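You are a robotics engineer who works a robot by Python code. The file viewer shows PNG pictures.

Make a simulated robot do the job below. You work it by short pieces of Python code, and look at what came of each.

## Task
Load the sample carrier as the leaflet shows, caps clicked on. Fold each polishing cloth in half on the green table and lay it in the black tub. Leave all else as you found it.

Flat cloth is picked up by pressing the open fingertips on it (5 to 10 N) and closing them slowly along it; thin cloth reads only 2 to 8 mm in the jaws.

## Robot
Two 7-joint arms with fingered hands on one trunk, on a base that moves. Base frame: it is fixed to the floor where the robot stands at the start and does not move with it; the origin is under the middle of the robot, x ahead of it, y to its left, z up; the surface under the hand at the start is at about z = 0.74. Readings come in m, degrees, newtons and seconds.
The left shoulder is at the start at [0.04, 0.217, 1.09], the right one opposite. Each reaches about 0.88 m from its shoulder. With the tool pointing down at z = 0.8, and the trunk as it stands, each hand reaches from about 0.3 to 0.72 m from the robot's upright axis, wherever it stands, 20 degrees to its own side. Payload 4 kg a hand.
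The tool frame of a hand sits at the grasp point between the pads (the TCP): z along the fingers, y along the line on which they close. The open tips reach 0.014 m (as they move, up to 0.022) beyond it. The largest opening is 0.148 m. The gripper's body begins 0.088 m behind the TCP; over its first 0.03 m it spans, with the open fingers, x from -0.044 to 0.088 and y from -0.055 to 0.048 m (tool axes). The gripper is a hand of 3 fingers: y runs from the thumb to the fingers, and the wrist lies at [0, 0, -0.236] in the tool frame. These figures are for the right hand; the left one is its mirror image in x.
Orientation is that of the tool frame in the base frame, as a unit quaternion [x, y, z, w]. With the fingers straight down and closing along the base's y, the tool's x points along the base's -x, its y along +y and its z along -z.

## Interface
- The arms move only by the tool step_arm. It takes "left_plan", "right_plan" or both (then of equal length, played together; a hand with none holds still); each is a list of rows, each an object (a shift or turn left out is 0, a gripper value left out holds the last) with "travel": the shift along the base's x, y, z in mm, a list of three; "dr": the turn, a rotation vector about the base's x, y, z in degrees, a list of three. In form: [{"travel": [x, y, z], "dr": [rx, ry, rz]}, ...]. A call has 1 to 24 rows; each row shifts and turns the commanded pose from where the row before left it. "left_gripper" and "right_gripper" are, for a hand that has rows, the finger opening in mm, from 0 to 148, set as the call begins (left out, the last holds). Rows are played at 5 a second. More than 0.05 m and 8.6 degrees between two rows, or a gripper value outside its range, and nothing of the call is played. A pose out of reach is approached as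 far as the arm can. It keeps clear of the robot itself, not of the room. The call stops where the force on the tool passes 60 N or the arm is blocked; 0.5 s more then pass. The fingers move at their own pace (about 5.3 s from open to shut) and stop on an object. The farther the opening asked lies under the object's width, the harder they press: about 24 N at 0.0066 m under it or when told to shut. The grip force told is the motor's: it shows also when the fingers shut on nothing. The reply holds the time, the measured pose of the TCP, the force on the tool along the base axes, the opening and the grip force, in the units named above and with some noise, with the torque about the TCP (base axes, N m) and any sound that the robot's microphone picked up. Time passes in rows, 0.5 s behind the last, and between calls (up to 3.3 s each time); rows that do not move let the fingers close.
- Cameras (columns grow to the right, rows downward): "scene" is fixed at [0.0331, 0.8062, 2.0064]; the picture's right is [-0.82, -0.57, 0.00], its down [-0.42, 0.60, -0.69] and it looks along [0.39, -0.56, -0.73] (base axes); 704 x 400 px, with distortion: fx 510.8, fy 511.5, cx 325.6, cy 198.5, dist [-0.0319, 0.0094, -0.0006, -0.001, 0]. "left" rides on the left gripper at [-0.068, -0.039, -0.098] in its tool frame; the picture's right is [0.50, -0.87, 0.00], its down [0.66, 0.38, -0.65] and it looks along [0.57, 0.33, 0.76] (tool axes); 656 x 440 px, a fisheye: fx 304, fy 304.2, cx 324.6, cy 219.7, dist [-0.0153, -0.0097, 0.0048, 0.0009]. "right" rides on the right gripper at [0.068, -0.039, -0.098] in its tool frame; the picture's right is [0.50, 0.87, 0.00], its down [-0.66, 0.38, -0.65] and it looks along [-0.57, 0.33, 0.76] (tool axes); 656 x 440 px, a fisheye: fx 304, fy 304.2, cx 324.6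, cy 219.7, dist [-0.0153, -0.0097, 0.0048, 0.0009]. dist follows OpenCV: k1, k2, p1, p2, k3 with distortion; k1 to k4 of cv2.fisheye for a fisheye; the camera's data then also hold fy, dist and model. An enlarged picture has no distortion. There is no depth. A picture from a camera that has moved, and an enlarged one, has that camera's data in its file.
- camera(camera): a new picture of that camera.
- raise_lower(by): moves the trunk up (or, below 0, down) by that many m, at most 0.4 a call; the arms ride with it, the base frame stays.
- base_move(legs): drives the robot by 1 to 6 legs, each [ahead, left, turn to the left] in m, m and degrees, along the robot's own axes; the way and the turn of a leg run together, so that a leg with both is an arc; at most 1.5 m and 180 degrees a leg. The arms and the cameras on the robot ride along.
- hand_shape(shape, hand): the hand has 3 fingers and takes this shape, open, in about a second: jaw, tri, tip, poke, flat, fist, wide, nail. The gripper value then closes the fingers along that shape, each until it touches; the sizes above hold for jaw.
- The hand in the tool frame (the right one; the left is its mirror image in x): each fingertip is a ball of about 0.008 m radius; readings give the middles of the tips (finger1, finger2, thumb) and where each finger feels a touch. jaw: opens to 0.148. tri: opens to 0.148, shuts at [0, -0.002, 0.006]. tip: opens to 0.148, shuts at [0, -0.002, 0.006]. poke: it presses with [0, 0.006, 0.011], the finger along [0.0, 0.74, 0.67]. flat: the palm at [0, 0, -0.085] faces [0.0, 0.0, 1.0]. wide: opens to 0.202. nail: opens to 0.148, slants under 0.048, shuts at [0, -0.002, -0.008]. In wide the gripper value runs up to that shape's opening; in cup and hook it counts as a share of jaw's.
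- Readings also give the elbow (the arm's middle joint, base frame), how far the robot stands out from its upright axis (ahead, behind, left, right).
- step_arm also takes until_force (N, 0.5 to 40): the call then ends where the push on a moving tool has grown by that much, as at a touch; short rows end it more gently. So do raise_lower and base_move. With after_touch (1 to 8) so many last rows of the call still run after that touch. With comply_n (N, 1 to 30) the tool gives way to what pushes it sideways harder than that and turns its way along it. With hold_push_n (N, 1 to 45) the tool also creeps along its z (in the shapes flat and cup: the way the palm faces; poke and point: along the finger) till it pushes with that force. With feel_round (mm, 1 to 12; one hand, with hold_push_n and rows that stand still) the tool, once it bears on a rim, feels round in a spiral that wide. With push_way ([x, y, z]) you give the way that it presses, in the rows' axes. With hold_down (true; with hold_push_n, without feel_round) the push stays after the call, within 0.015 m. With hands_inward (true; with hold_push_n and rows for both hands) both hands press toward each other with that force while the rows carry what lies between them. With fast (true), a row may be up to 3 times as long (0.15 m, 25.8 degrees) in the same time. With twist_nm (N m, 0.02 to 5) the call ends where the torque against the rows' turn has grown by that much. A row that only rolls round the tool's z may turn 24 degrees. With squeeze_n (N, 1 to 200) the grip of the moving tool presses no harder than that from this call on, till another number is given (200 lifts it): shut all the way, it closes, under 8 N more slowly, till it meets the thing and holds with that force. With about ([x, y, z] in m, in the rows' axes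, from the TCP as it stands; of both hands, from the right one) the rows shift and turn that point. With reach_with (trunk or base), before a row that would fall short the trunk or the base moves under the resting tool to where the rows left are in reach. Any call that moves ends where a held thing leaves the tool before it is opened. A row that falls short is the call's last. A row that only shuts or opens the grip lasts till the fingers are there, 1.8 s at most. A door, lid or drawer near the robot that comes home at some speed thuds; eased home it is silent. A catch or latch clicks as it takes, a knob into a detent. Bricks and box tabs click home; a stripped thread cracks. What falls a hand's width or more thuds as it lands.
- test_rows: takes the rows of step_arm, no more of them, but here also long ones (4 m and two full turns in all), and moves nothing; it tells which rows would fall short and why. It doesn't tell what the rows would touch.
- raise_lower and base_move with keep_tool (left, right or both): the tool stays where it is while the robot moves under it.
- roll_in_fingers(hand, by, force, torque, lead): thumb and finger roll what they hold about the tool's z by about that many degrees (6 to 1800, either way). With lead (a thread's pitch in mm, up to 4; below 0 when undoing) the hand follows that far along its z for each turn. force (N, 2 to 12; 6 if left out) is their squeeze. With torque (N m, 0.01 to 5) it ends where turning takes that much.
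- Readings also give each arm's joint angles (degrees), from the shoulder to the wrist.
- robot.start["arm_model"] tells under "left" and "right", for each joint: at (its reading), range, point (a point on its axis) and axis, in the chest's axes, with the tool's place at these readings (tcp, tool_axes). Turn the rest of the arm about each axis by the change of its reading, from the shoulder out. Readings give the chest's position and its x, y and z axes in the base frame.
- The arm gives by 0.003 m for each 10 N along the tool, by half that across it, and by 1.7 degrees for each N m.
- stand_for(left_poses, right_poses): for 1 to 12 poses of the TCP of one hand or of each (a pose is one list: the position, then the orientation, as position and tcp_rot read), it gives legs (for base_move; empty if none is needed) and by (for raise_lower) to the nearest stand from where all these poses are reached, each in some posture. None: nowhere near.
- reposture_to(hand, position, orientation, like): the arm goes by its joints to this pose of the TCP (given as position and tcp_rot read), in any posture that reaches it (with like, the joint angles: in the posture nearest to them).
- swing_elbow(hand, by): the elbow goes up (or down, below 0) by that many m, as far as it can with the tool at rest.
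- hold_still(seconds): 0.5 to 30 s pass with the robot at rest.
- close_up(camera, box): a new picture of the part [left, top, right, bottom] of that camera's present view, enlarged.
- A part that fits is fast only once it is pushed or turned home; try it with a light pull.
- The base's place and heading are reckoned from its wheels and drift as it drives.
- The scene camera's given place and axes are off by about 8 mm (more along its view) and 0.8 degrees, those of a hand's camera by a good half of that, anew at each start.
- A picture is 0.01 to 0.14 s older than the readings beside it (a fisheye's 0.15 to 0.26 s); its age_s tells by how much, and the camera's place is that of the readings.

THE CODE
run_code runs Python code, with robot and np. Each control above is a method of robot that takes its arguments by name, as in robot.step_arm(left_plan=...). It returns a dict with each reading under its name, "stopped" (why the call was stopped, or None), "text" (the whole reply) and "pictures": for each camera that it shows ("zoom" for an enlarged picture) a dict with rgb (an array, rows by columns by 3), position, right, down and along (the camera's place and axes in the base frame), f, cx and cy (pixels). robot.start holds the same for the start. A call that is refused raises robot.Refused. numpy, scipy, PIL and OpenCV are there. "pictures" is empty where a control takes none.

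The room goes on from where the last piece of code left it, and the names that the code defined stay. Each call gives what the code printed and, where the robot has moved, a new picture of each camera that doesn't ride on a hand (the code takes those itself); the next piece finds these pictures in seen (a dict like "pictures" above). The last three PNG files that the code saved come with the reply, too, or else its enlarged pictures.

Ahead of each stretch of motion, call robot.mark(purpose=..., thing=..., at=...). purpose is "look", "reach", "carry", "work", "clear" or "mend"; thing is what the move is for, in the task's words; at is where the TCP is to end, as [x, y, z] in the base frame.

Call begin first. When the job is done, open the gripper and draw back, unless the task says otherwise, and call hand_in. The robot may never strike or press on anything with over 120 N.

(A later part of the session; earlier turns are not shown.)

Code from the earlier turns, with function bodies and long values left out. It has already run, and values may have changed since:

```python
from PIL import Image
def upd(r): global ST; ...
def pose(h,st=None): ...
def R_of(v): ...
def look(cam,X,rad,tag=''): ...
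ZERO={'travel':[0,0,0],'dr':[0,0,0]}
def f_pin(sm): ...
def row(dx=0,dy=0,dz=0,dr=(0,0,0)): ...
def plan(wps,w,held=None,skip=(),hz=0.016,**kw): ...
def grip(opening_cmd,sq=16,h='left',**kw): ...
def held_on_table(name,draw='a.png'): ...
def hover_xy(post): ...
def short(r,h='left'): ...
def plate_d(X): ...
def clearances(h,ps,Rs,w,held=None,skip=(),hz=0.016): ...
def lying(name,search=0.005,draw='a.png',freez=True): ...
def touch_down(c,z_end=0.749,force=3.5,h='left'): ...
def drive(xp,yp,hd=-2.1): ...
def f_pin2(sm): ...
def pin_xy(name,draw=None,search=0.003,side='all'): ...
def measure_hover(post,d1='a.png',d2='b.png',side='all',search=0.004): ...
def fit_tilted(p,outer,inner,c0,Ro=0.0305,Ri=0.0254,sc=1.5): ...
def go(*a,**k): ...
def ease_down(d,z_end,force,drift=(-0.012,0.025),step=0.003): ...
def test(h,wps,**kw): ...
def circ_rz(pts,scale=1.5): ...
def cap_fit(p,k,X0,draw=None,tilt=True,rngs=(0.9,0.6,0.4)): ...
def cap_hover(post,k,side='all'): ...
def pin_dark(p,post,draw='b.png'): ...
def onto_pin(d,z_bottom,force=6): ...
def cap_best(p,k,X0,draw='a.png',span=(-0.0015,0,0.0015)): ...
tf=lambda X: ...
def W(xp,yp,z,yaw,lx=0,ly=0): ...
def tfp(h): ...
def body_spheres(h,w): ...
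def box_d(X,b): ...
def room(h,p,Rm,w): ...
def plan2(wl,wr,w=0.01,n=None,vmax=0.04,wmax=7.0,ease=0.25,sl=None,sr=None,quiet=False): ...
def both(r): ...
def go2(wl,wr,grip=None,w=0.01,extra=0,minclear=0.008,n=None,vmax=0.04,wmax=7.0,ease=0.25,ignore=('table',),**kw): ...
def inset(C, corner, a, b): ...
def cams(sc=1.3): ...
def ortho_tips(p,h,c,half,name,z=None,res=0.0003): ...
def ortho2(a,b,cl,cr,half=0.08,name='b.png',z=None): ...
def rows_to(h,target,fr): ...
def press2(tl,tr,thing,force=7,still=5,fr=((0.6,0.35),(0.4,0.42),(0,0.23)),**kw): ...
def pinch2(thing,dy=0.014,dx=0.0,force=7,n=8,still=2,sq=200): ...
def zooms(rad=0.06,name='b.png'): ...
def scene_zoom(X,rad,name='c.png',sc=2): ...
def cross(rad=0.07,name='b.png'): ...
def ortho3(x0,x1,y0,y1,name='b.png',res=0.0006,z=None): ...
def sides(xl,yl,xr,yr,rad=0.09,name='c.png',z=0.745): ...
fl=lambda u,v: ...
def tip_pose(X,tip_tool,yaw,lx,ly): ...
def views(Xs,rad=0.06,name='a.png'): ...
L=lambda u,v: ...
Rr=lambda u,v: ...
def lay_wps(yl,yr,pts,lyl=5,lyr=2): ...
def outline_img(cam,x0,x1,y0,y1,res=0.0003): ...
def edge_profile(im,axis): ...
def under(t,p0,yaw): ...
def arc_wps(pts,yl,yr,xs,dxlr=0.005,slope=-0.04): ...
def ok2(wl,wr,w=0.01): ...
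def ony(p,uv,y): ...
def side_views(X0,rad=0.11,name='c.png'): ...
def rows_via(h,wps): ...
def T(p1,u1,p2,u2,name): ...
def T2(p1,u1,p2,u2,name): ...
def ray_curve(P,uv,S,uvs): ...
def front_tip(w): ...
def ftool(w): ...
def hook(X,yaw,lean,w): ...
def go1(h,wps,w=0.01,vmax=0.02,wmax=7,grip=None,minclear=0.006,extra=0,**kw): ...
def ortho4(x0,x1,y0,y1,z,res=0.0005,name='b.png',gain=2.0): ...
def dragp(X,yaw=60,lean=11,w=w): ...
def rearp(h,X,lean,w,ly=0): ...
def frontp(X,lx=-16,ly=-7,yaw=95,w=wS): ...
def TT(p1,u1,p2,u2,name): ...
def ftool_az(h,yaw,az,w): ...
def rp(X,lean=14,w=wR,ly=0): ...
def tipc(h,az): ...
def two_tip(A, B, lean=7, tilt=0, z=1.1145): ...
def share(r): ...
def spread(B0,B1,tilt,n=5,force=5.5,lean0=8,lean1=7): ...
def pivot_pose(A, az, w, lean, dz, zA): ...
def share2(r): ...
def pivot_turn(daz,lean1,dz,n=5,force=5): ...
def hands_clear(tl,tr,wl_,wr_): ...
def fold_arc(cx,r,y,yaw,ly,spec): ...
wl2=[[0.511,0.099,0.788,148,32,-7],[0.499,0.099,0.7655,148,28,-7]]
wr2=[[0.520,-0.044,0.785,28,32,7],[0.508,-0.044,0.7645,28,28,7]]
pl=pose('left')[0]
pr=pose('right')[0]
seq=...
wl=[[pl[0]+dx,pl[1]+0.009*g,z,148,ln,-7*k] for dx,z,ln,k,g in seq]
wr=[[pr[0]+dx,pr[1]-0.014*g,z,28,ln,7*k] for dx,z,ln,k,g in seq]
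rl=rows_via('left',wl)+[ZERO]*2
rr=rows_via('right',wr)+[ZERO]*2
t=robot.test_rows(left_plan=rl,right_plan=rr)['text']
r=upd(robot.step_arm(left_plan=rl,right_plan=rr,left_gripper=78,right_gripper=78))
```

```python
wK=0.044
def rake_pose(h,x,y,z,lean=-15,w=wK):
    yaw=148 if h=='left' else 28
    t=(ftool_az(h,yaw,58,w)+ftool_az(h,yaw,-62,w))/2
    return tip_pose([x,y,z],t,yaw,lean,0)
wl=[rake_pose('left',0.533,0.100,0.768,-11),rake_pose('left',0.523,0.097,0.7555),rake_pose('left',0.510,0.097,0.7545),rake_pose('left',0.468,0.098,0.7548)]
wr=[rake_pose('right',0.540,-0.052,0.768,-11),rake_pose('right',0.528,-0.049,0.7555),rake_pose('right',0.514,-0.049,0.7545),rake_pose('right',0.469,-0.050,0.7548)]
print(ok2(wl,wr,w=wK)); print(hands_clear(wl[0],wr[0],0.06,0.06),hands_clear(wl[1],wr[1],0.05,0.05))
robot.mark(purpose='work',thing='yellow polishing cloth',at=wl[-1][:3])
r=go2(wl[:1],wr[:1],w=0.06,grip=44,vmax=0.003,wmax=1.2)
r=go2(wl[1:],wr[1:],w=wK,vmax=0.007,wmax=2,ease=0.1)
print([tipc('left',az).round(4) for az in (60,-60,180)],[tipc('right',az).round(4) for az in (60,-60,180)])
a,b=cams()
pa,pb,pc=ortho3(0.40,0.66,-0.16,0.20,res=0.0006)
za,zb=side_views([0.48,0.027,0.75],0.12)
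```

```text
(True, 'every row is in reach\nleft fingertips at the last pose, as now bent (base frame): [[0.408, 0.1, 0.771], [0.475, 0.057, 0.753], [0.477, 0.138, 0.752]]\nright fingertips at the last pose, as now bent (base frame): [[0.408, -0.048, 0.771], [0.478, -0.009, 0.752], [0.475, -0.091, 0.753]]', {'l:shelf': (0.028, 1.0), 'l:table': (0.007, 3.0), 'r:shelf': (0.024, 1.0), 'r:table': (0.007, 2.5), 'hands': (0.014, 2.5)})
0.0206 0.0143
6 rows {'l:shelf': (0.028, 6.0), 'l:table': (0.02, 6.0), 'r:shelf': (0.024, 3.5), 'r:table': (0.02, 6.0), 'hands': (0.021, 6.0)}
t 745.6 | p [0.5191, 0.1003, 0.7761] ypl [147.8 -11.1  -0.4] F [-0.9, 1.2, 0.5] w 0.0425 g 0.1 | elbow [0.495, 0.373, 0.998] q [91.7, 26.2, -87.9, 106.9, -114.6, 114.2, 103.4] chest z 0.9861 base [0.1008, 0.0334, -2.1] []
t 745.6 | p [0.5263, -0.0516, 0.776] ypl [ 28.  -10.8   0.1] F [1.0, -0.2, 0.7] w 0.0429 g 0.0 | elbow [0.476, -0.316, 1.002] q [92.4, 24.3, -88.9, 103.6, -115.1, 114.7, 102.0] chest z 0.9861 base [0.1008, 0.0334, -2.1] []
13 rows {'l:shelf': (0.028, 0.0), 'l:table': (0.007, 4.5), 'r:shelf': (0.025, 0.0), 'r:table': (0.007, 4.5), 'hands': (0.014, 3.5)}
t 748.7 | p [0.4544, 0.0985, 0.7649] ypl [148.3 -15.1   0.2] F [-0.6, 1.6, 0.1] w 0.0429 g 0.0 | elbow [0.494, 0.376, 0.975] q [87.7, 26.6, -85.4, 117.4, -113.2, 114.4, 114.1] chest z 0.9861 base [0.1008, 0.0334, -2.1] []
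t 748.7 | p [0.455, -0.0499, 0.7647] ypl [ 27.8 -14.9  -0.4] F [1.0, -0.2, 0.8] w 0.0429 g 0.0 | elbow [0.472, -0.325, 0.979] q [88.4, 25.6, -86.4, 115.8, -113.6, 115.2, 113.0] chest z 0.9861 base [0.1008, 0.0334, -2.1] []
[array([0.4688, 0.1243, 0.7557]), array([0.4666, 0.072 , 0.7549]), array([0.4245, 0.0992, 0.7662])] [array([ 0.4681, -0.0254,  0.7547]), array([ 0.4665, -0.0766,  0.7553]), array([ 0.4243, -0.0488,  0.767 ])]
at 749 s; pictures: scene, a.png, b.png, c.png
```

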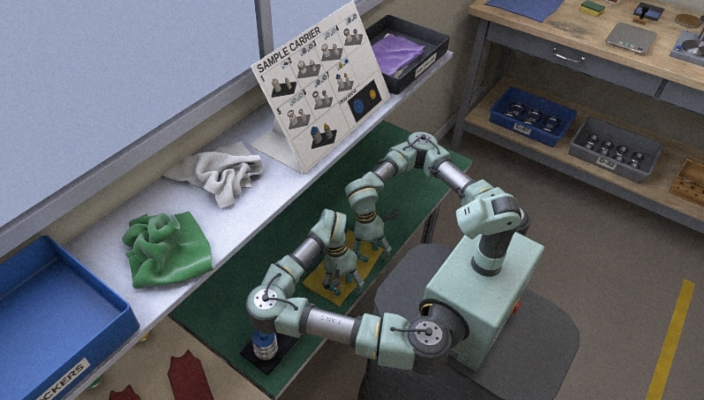

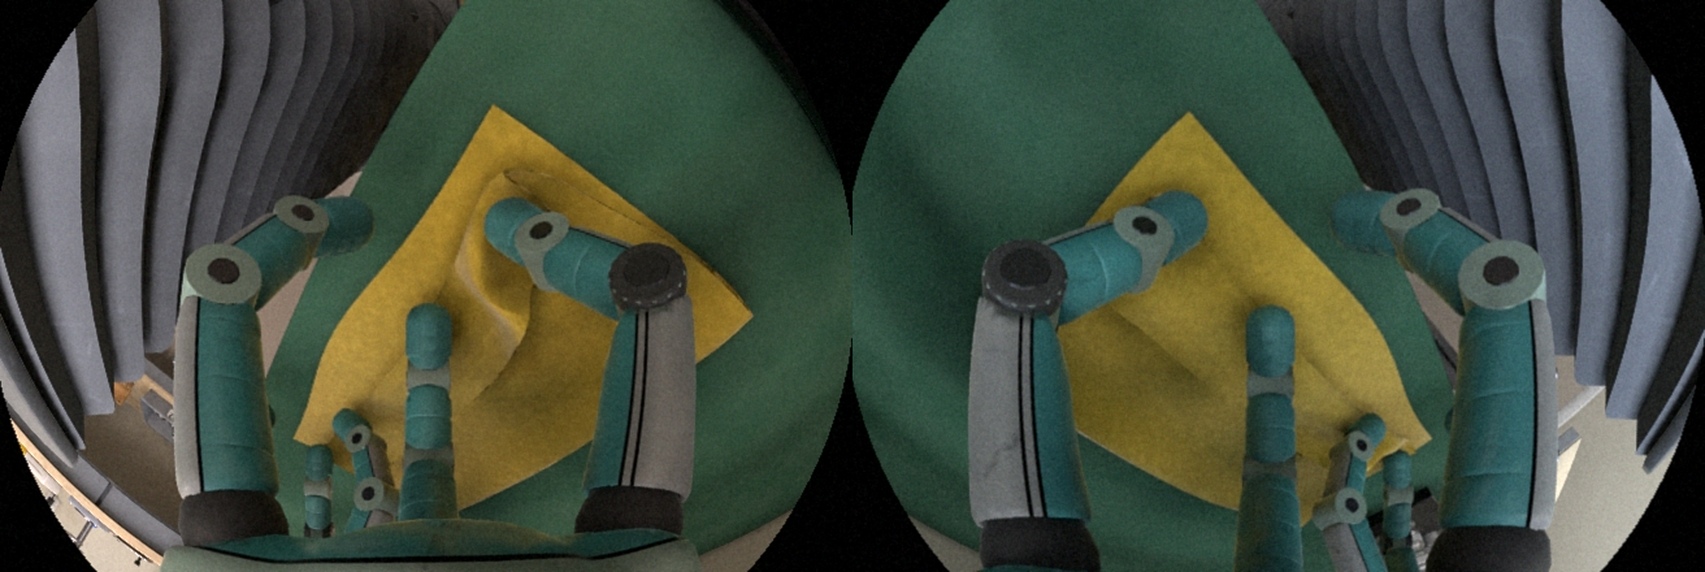

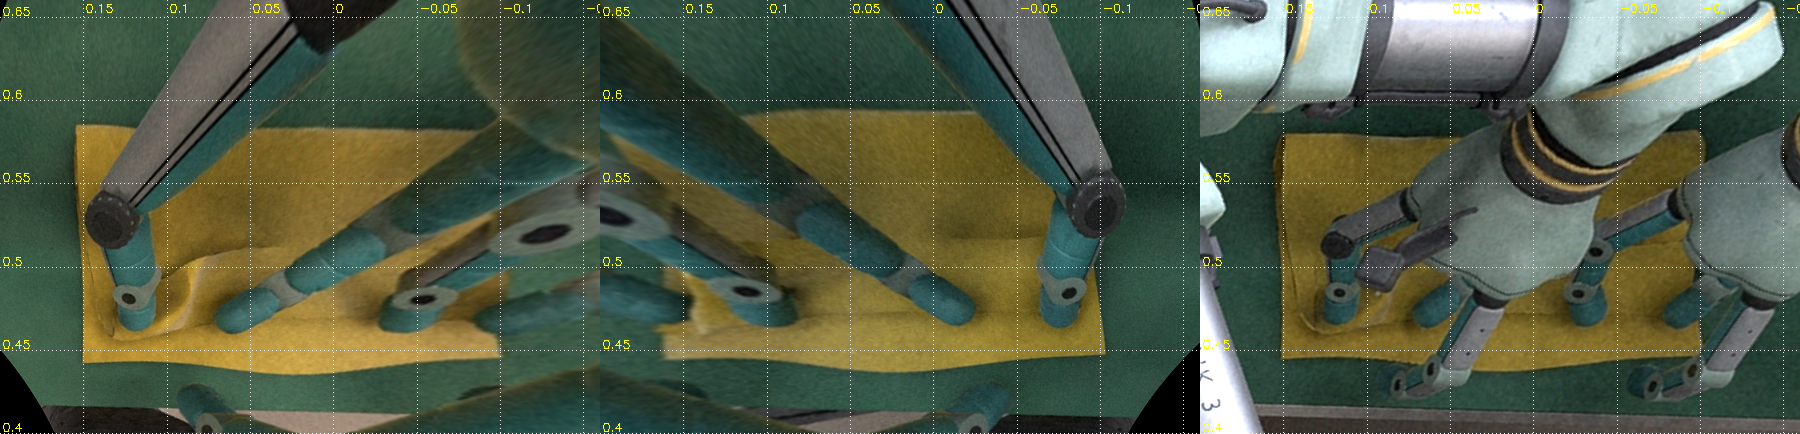

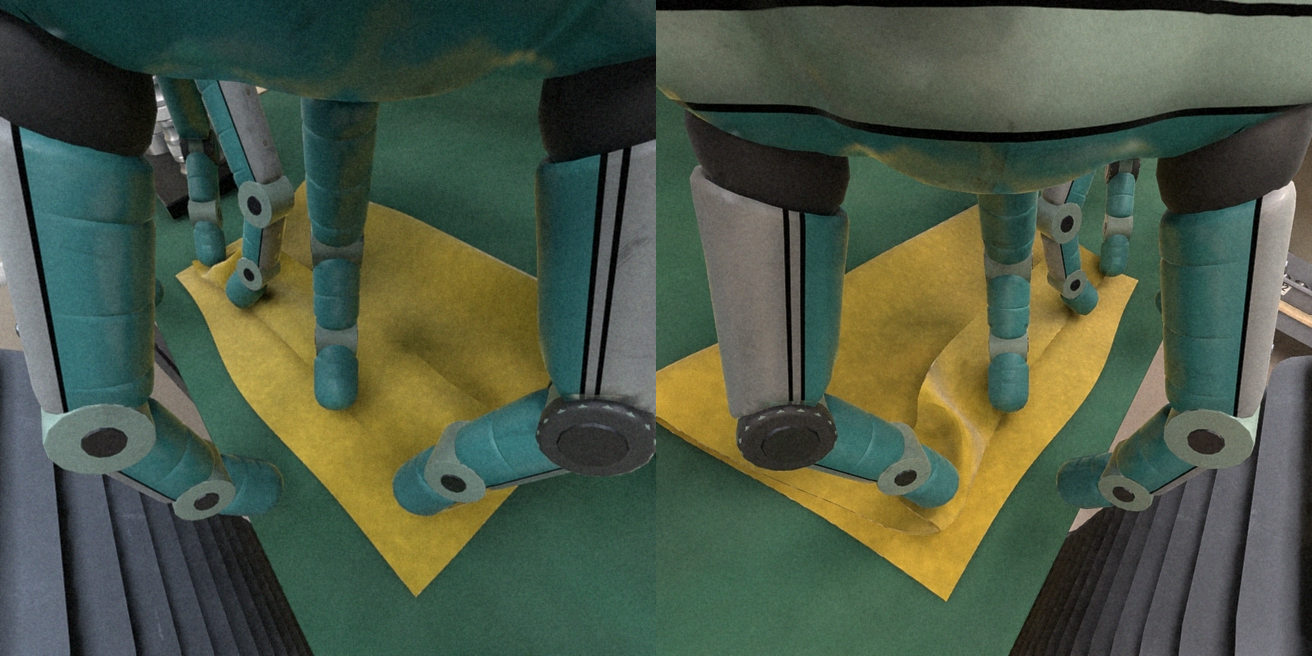

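```python
def rake_pose(h,x,y,z,lean=-15,w=wK,dyaw=0):
    yaw=(148 if h=='left' else 28)+dyaw; az=np.radians(dyaw-2)
    t=(ftool_az(h,yaw,58+dyaw,w)+ftool_az(h,yaw,-62+dyaw,w))/2
    return tip_pose([x,y,z],t,yaw,lean*np.cos(az),lean*np.sin(az))
wl=[rake_pose('left',0.468,0.098,0.768),rake_pose('left',0.482,0.096,0.772,dyaw=6),rake_pose('left',0.488,0.093,0.770,dyaw=10)]
wr=[rake_pose('right',0.468,-0.051,0.768),rake_pose('right',0.488,-0.052,0.772),rake_pose('right',0.502,-0.053,0.770)]
robot.mark(purpose='mend',thing='yellow polishing cloth',at=wl[-1][:3])
r=go2(wl,wr,w=wK,vmax=0.012,wmax=3,minclear=0.004)
a,b=cams()
ortho2(a,b,[0.49,0.09],[0.49,-0.05])
za,zb=side_views([0.48,0.027,0.75],0.12)
```

```text
7 rows {'l:table': (0.008, 0.0), 'r:shelf': (0.032, 7.0), 'r:table': (0.007, 0.0), 'hands': (0.016, 1.0)}
t 750.4 | p [0.4757, 0.0916, 0.7798] ypl [157.9 -14.8  -1.9] F [-1.5, 1.3, 0.1] w 0.0429 g 0.0 | elbow [0.495, 0.375, 0.982] q [88.5, 26.4, -83.5, 113.2, -112.8, 115.5, 119.5] chest z 0.9861 base [0.1008, 0.0334, -2.1] []
t 750.4 | p [0.4887, -0.0527, 0.7801] ypl [ 27.9 -15.1   0.5] F [0.2, 0.1, 1.1] w 0.0429 g 0.0 | elbow [0.473, -0.324, 0.995] q [91.2, 25.6, -87.1, 108.6, -111.9, 116.1, 105.5] chest z 0.9861 base [0.1008, 0.0334, -2.1] []
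at 750 s; pictures: scene, a.png, b.png, c.png
```

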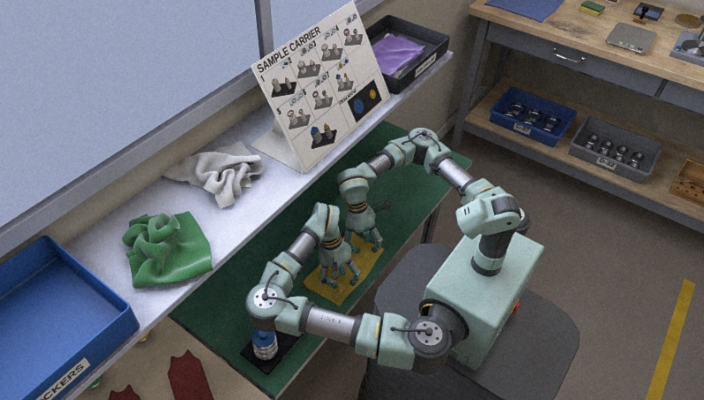

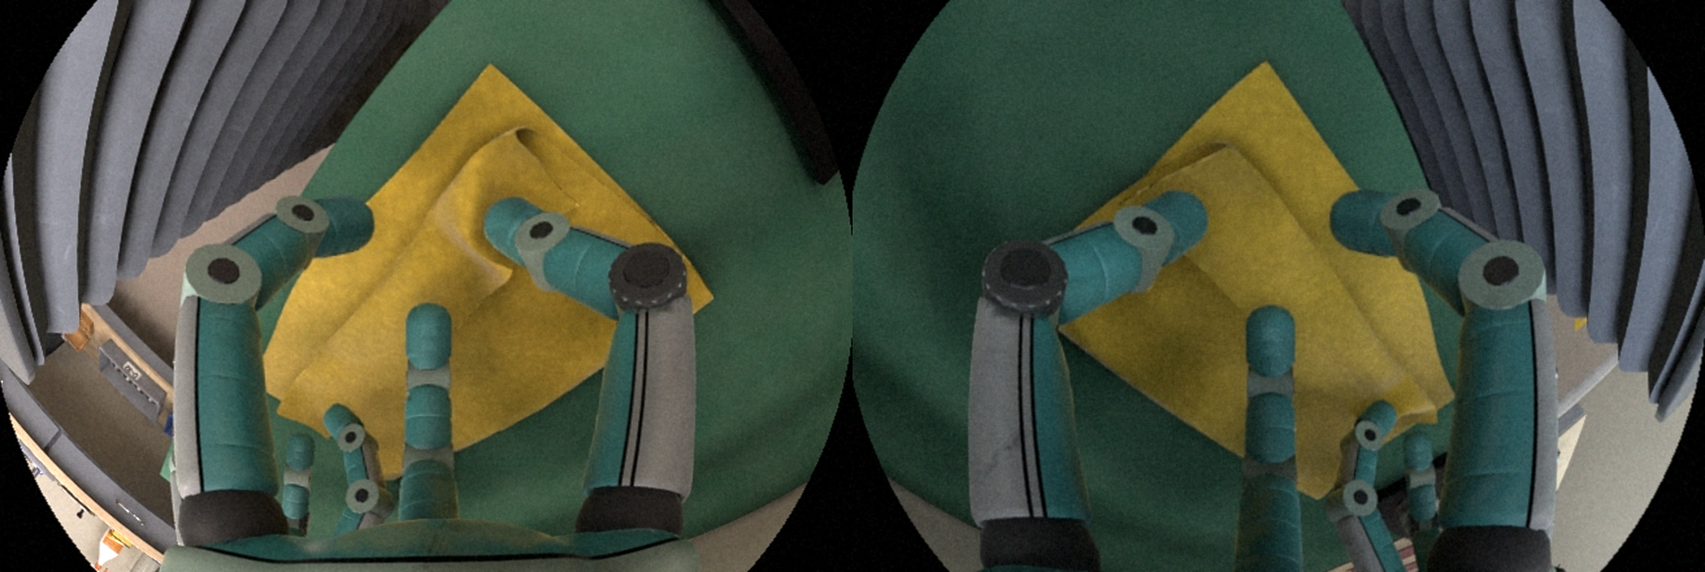

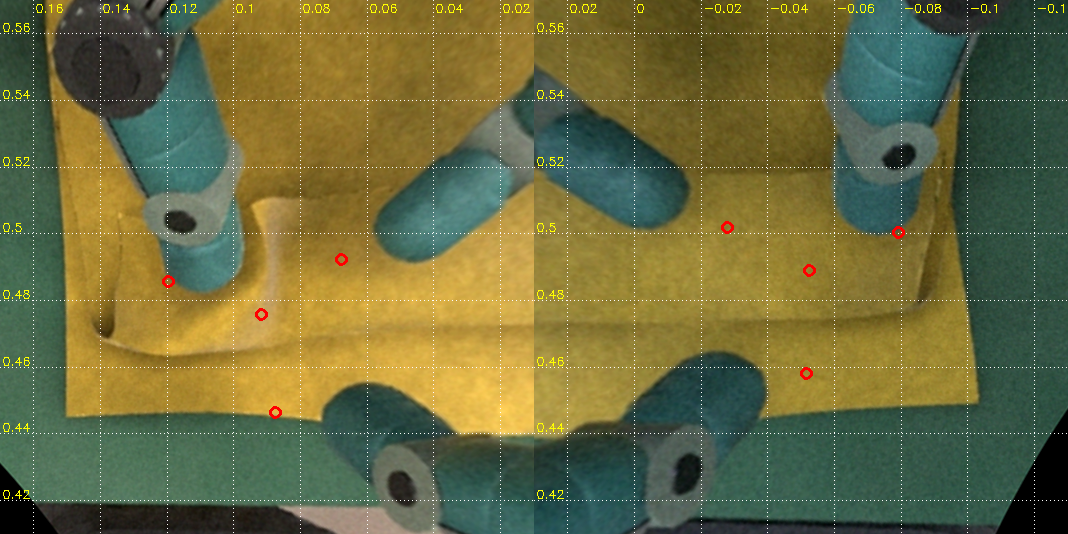

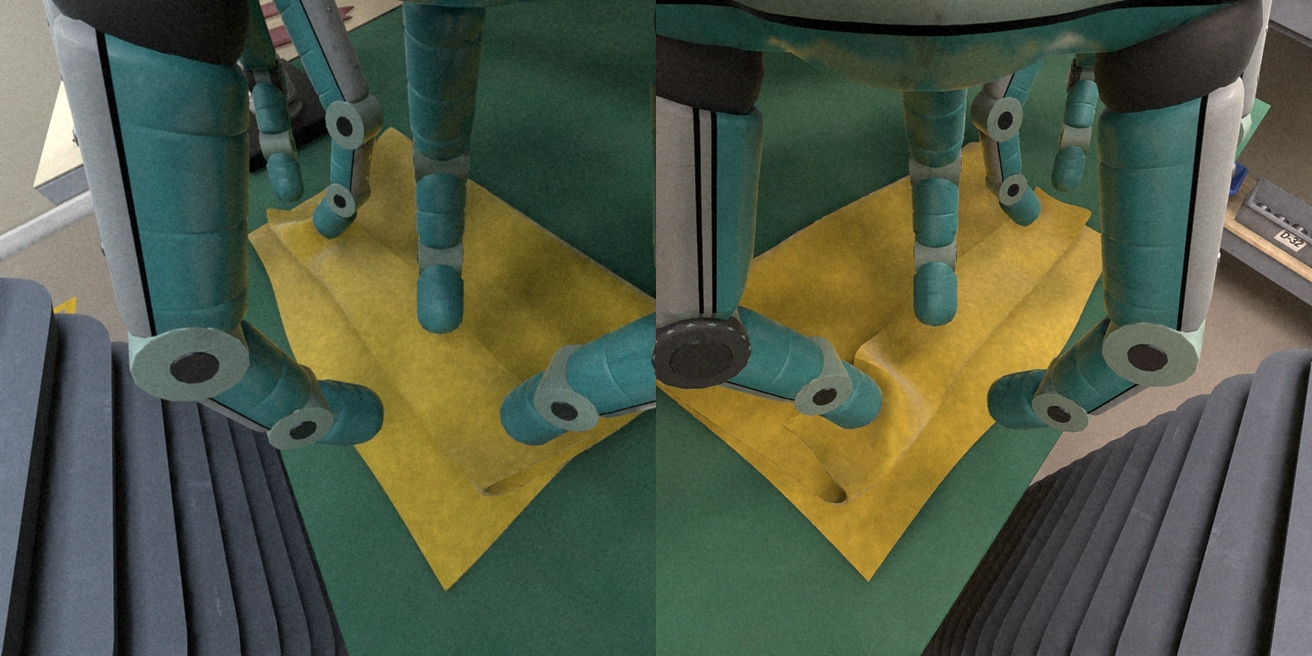

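```python
tl=rake_pose('left',0.496,0.093,0.7535,dyaw=7); tr=rake_pose('right',0.506,-0.050,0.7535)
robot.mark(purpose='mend',thing='yellow polishing cloth',at=tl[:3])
fr=((0.7,0.4),(0.3,0.4),(0,0.2))
r=upd(robot.step_arm(left_plan=rows_to('left',tl,fr)+[ZERO]*3,right_plan=rows_to('right',tr,fr)+[ZERO]*3,hold_push_n=4)); both(r)
print([tipc('left',az).round(4) for az in (60,-60)],[tipc('right',az).round(4) for az in (60,-60)])
robot.mark(purpose='mend',thing='yellow polishing cloth',at=[tl[0]-0.03,tl[1],tl[2]])
rows=[row(-0.005,0,0)]*6
r=upd(robot.step_arm(left_plan=rows,right_plan=rows,hold_push_n=4)); both(r)
print([tipc('left',az).round(4) for az in (60,-60)],[tipc('right',az).round(4) for az in (60,-60)])
a,b=cams()
pa,pb,pc=ortho3(0.40,0.66,-0.16,0.20,res=0.0006)
za,zb=side_views([0.48,0.027,0.75],0.12)
```

```text
t 752.2 | p [0.481, 0.0914, 0.7608] ypl [155.2 -14.9  -1.2] F [-1.3, 2.1, 5.2] w 0.0429 g 0.1 | elbow [0.495, 0.372, 0.973] q [87.3, 25.9, -85.6, 111.7, -114.1, 114.0, 116.1] chest z 0.9861 base [0.1008, 0.0334, -2.1] []
t 752.2 | p [0.4941, -0.049, 0.7679] ypl [ 27.9 -14.9   0.6] F [0.9, -0.3, 1.1] w 0.0429 g 0.1 | elbow [0.475, -0.32, 0.988] q [90.1, 24.8, -87.9, 107.2, -112.9, 115.0, 105.0] chest z 0.9861 base [0.1008, 0.0334, -2.1] []
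[array([0.4912, 0.1177, 0.7511]), array([0.4963, 0.0666, 0.7506])] [array([ 0.5072, -0.0244,  0.7583]), array([ 0.5056, -0.0755,  0.758 ])]
t 754.0 | p [0.4517, 0.0914, 0.7624] ypl [155.1 -14.9  -1.2] F [0.3, 1.4, 1.5] w 0.0418 g 0.2 | elbow [0.494, 0.375, 0.967] q [86.1, 26.4, -84.0, 118.1, -114.2, 114.0, 122.0] chest z 0.9861 base [0.1008, 0.0334, -2.1] []
t 754.0 | p [0.4638, -0.0495, 0.7679] ypl [ 27.9 -14.9   0.6] F [1.1, 0.0, 1.2] w 0.0429 g 0.0 | elbow [0.472, -0.326, 0.982] q [88.8, 25.9, -86.2, 114.1, -113.0, 114.9, 111.2] chest z 0.9861 base [0.1008, 0.0334, -2.1] []
[array([0.462 , 0.1187, 0.7525]), array([0.467 , 0.0666, 0.7522])] [array([ 0.4769, -0.0249,  0.7583]), array([ 0.4753, -0.076 ,  0.758 ])]
at 754 s; pictures: scene, a.png, b.png, c.png
```

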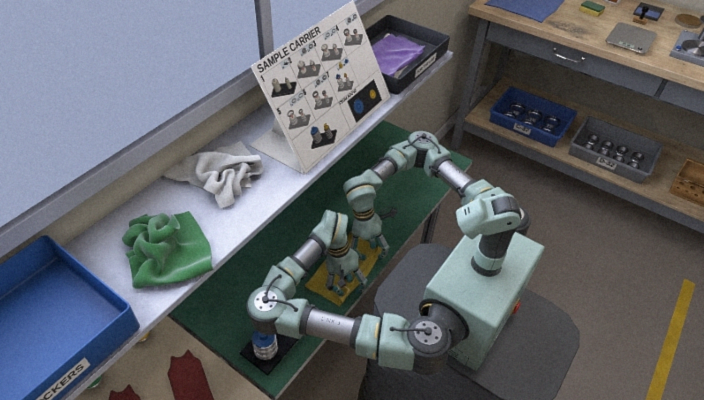

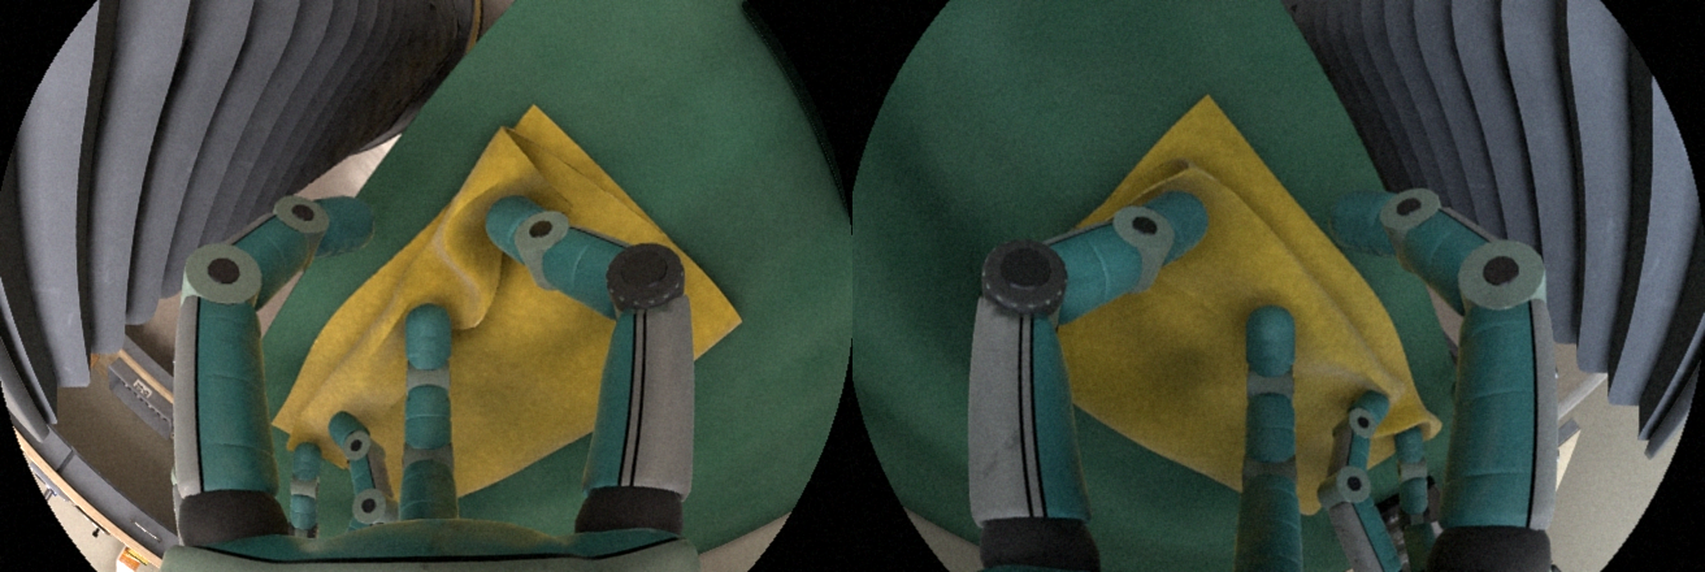

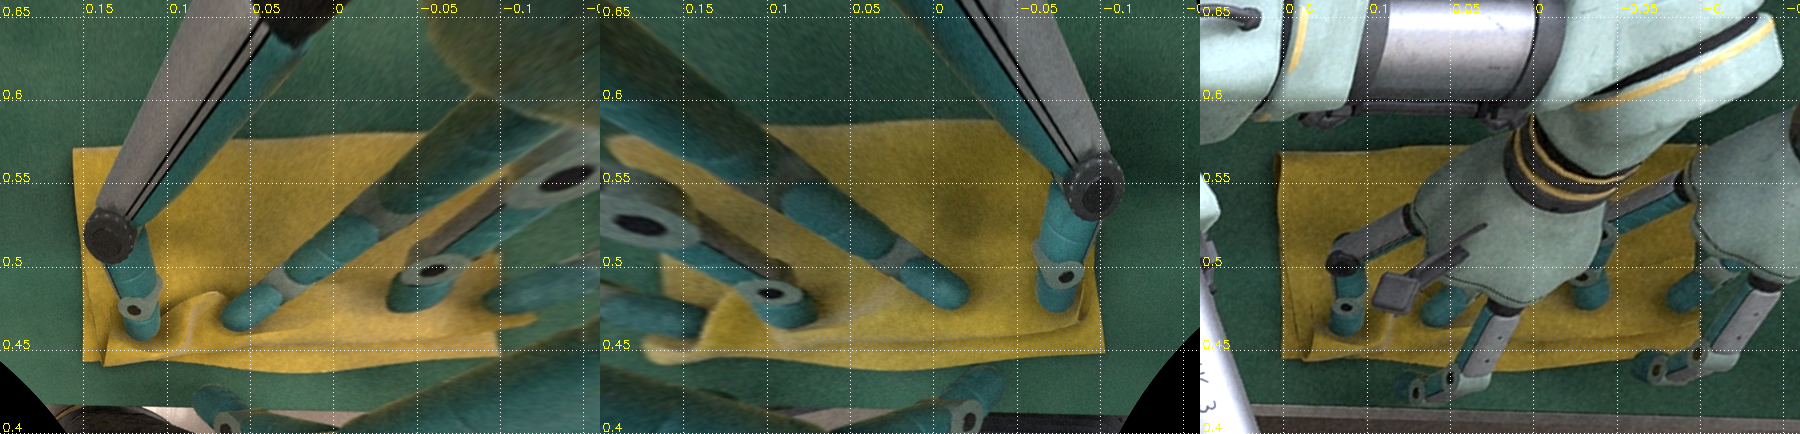

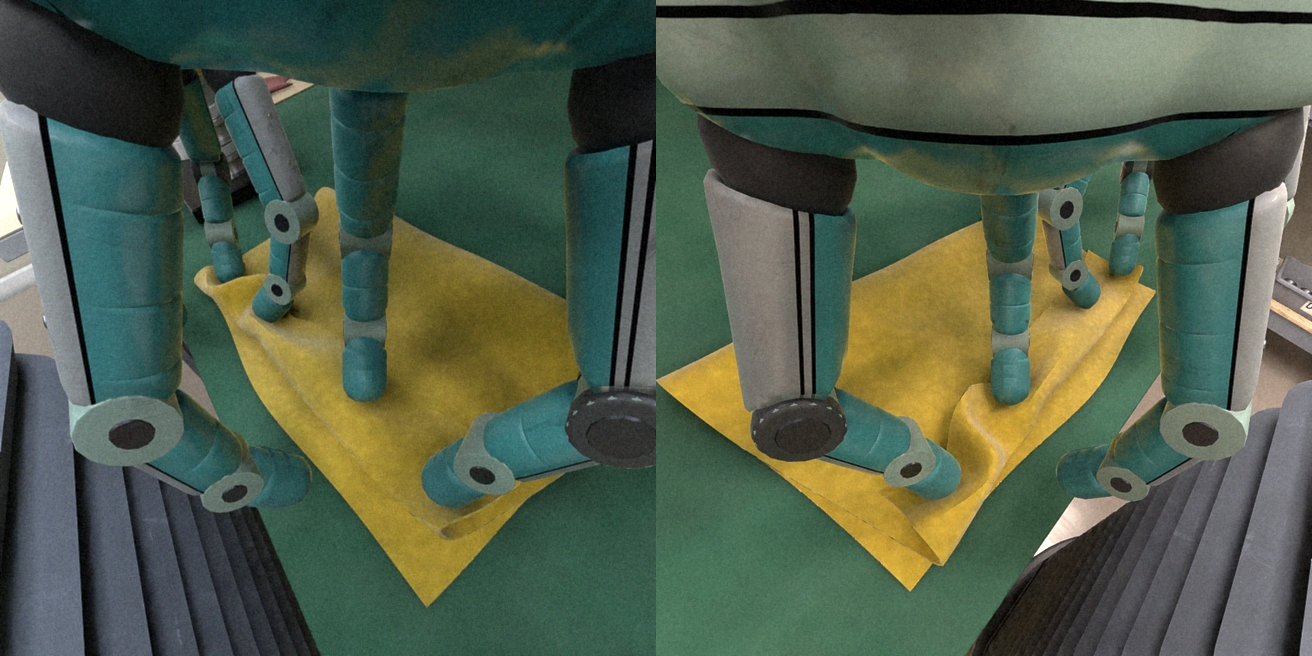

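```python
wS2=0.050
def rr_(h,x,y,z,lean): return rearp(h,[x,y,z],lean,wS2)
pl=pose('left')[0]; pr=pose('right')[0]
wl=[[pl[0]+0.001,pl[1],0.780,154,-13,-1],[0.485,0.104,0.792,151,-3,0],rr_('left',0.503,0.117,0.772,9),rr_('left',0.5065,0.117,0.762,11)]
wr=[[pr[0]+0.001,pr[1],0.782,28,-13,0],[0.505,-0.056,0.792,28,-3,0],rr_('right',0.527,-0.062,0.772,9),rr_('right',0.5305,-0.062,0.762,11)]
print(np.round(wl[-1],4),np.round(wr[-1],4))
robot.mark(purpose='mend',thing='yellow polishing cloth',at=wl[-1][:3])
r=go2(wl,wr,w=wS2,grip=50,vmax=0.016,wmax=4,minclear=0.004,extra=1)
print(tipc('left',180),tipc('right',180))
a,b=cams()
pa,pb,pc=ortho3(0.40,0.66,-0.16,0.20,res=0.0006)
```

```text
[  0.5387   0.1158   0.7744 148.      11.       0.    ] [ 0.5627 -0.0632  0.7744 28.     11.      0.    ]
11 rows {'l:table': (0.005, 0.0), 'r:shelf': (0.033, 8.0), 'r:table': (0.011, 0.0), 'hands': (0.014, 2.0)}
t 756.8 | p [0.5387, 0.1159, 0.7737] ypl [147.9  11.   -0.2] F [-0.6, 0.6, 0.5] w 0.05 g 0.0 | elbow [0.485, 0.396, 1.01] q [94.1, 30.0, -90.8, 123.5, -132.9, 109.5, 118.1] chest z 0.9861 base [0.1008, 0.0334, -2.1] []
t 756.8 | p [0.563, -0.063, 0.7746] ypl [28.4 11.   0.5] F [-0.4, 1.2, -0.5] w 0.0492 g 0.0 | elbow [0.465, -0.34, 1.008] q [93.6, 28.3, -90.4, 116.5, -132.0, 107.4, 113.7] chest z 0.9861 base [0.1008, 0.0334, -2.1] []
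[0.5084 0.1178 0.7616] [ 0.5307 -0.0617  0.7621]
at 757 s; pictures: scene, a.png, b.png
```

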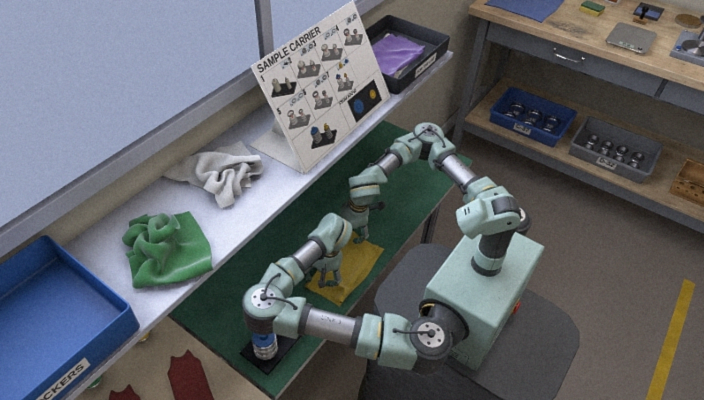

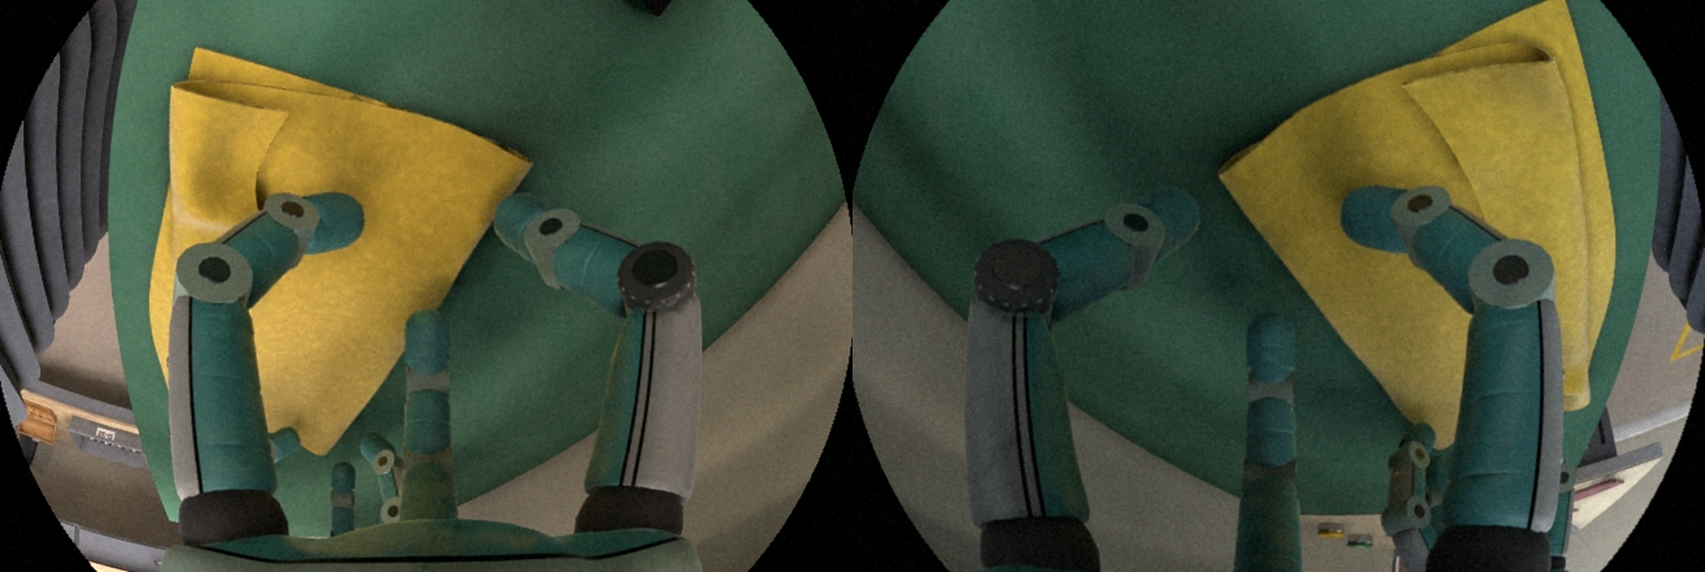

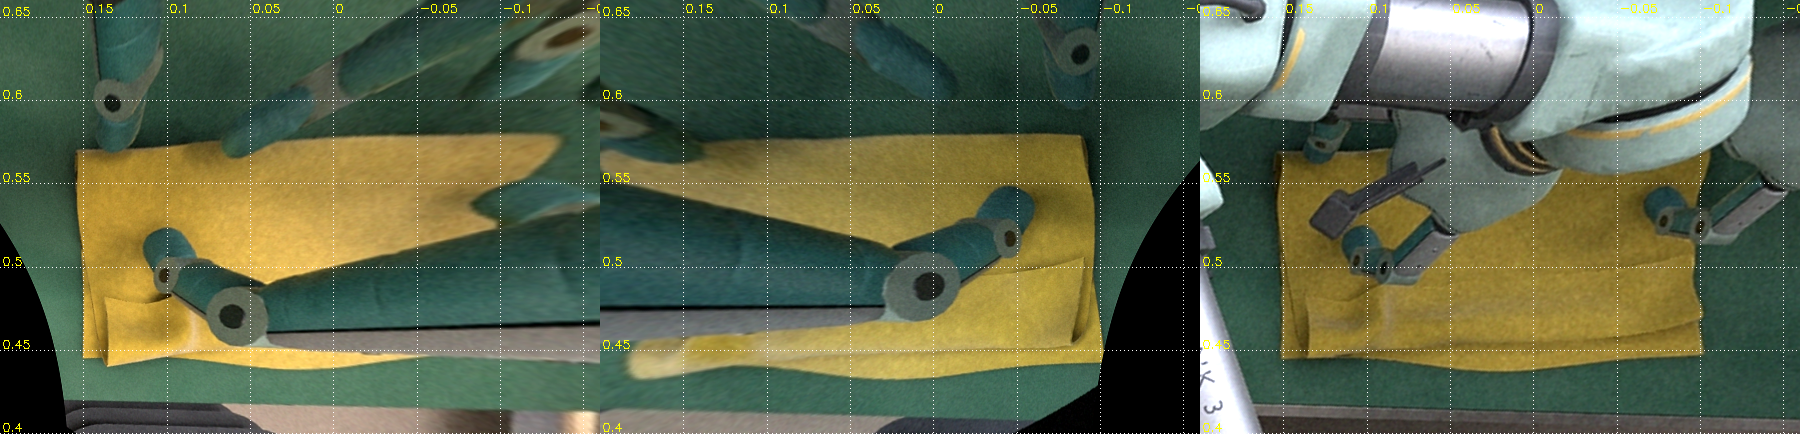

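```python
wl=[rr_('left',0.5065,0.117,0.7505,11)]; wr=[rr_('right',0.5305,-0.062,0.7505,11)]
robot.mark(purpose='mend',thing='yellow polishing cloth',at=wl[-1][:3])
r=go2(wl,wr,w=wS2,vmax=0.006,minclear=0.004,extra=1)
print(tipc('left',180),tipc('right',180))
wl=[rr_('left',0.559,0.117,0.7505,11)]; wr=[rr_('right',0.564,-0.062,0.7505,11)]
robot.mark(purpose='mend',thing='yellow polishing cloth',at=wl[-1][:3])
r=go2(wl,wr,w=wS2,vmax=0.0055,minclear=0.004,extra=1,ease=0.1)
print(tipc('left',180),tipc('right',180))
a,b=cams()
pa,pb,pc=ortho3(0.40,0.66,-0.16,0.20,res=0.0006)
za,zb=side_views([0.57,0.027,0.75],0.12)
```

```text
3 rows {'l:table': (0.003, 3.0), 'r:table': (0.003, 3.0)}
t 757.8 | p [0.5389, 0.116, 0.7633] ypl [147.9  10.9  -0.2] F [-0.7, 1.1, 1.1] w 0.05 g 0.0 | elbow [0.486, 0.396, 1.003] q [92.9, 30.0, -91.5, 123.5, -134.0, 108.8, 118.6] chest z 0.9861 base [0.1008, 0.0334, -2.1] []
t 757.8 | p [0.5621, -0.0629, 0.7628] ypl [28.  10.7 -0.4] F [0.0, 0.6, 0.3] w 0.0492 g 0.0 | elbow [0.467, -0.337, 1.002] q [92.7, 27.8, -91.4, 116.3, -133.2, 107.3, 114.6] chest z 0.9861 base [0.1008, 0.0334, -2.1] []
[0.5086 0.1179 0.7512] [ 0.5311 -0.0611  0.7502]
11 rows {'l:table': (0.003, 8.5), 'r:table': (0.003, 0.0)}
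t 760.5 | p [0.5906, 0.1158, 0.7627] ypl [147.9  10.9  -0.2] F [-1.5, 1.4, 1.3] w 0.05 g 0.1 | elbow [0.488, 0.391, 1.003] q [93.0, 29.1, -92.0, 112.4, -132.4, 105.8, 110.0] chest z 0.9861 base [0.1008, 0.0334, -2.1] []
t 760.5 | p [0.5966, -0.0631, 0.7628] ypl [27.9 11.   0. ] F [-0.7, 0.9, 0.2] w 0.0492 g 0.0 | elbow [0.469, -0.331, 1.002] q [92.6, 26.8, -91.6, 108.8, -132.3, 105.3, 109.3] chest z 0.9861 base [0.1008, 0.0334, -2.1] []
[0.559  0.1165 0.75  ] [ 0.5648 -0.0632  0.7511]
at 761 s; pictures: scene, a.png, b.png, c.png
```

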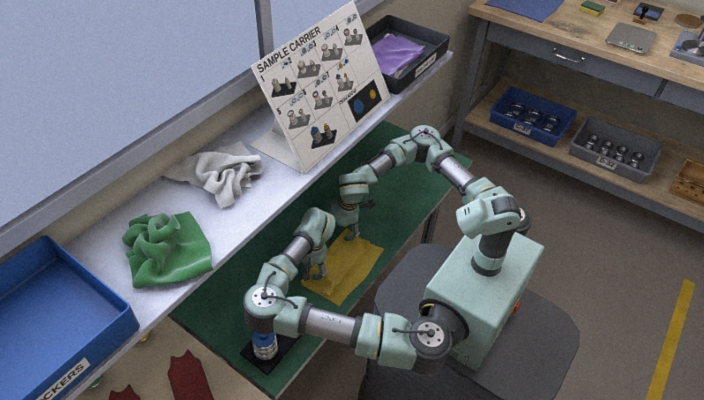

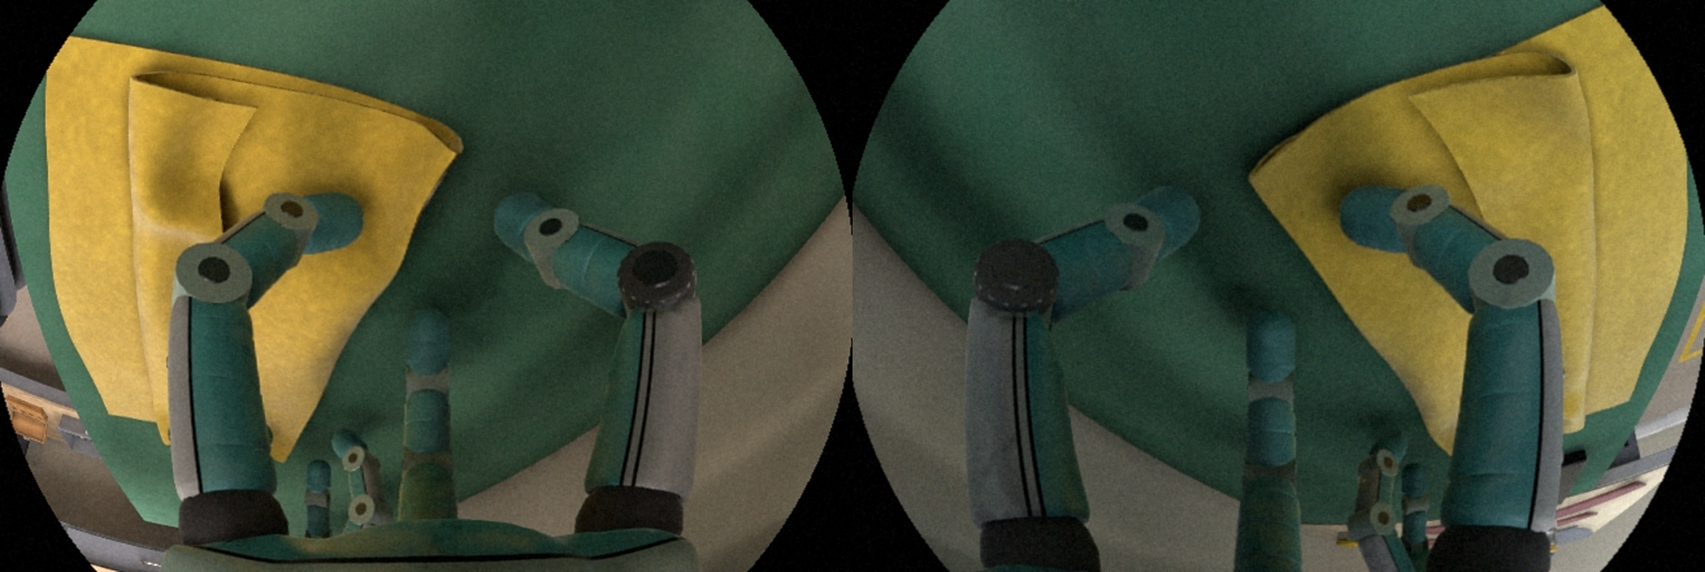

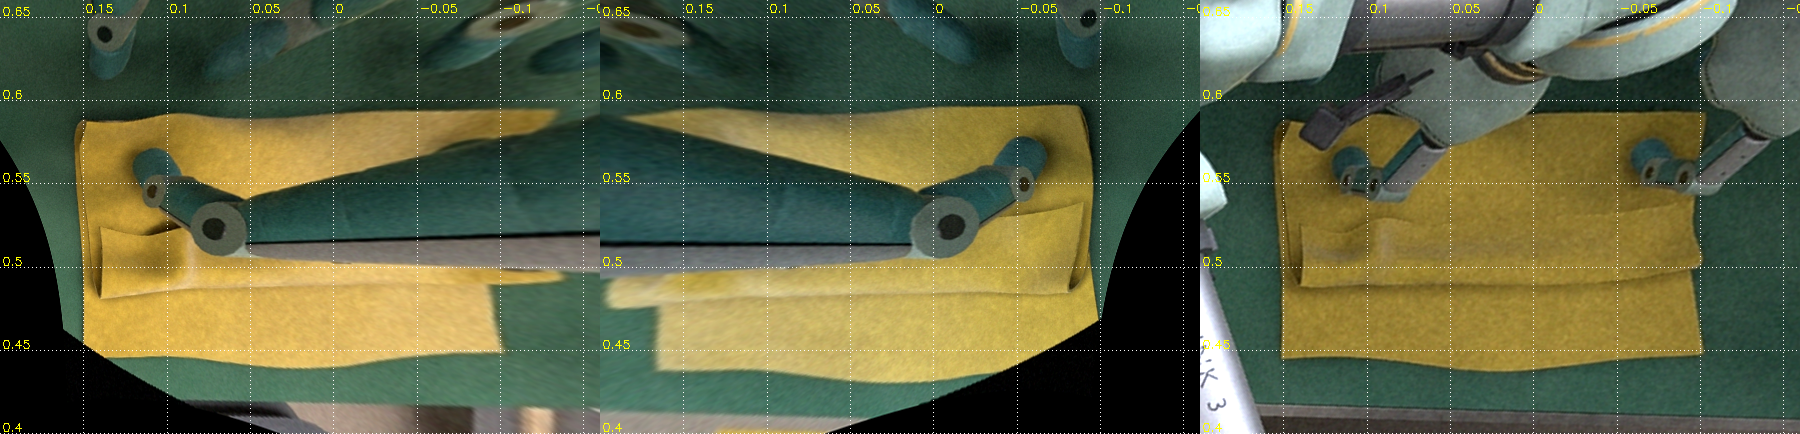

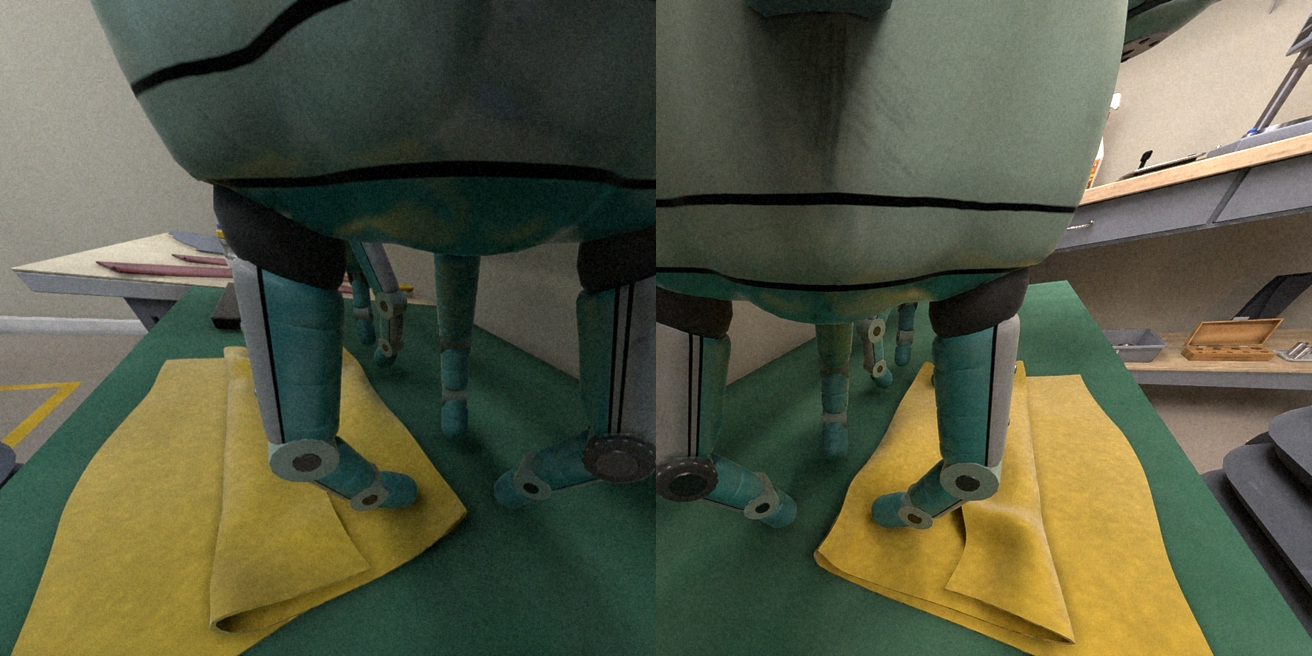

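```python
wl=[rr_('left',0.559,0.117,0.7508,-3.5)]; wr=[rr_('right',0.564,-0.062,0.7508,-3.5)]
robot.mark(purpose='mend',thing='yellow polishing cloth',at=wl[-1][:3])
r=go2(wl,wr,w=wS2,wmax=4,minclear=0.004,extra=1)
print([tipc('left',az).round(4) for az in (60,-60,180)],[tipc('right',az).round(4) for az in (60,-60,180)])
a,b=cams()
za=look('left',pose('left')[0]+[-0.01,0.01,-0.012],0.05); zb=look('right',pose('right')[0]+[-0.01,-0.01,-0.012],0.05)
Image.fromarray(np.clip(np.concatenate([za['rgb'],zb['rgb']],1)*2.0,0,255).astype(np.uint8)).save('c.png')
```

```text
5 rows {'l:shelf': (0.039, 3.0), 'l:table': (0.0, 5.0), 'r:shelf': (0.038, 2.5), 'r:table': (0.0, 5.0)}
t 761.9 | p [0.5937, 0.1159, 0.7558] ypl [148.   -3.3  -0.1] F [-0.5, 1.5, 2.0] w 0.0503 g 0.1 | elbow [0.495, 0.374, 0.999] q [92.2, 26.3, -91.9, 97.9, -120.3, 108.9, 96.4] chest z 0.9862 base [0.1008, 0.0334, -2.1] []
t 761.9 | p [0.5987, -0.0626, 0.7564] ypl [27.9 -3.   0.2] F [1.0, 0.7, 3.5] w 0.0492 g 0.1 | elbow [0.478, -0.311, 0.999] q [92.2, 23.4, -91.9, 94.1, -120.4, 109.0, 95.7] chest z 0.9862 base [0.1008, 0.0334, -2.1] []
[array([0.6106, 0.1433, 0.749 ]), array([0.6082, 0.0863, 0.7492]), array([0.5614, 0.1164, 0.7513])] [array([ 0.6159, -0.0342,  0.7488]), array([ 0.6141, -0.092 ,  0.7497]), array([ 0.5649, -0.0613,  0.7523])]
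at 762 s; pictures: scene, a.png, c.png
```

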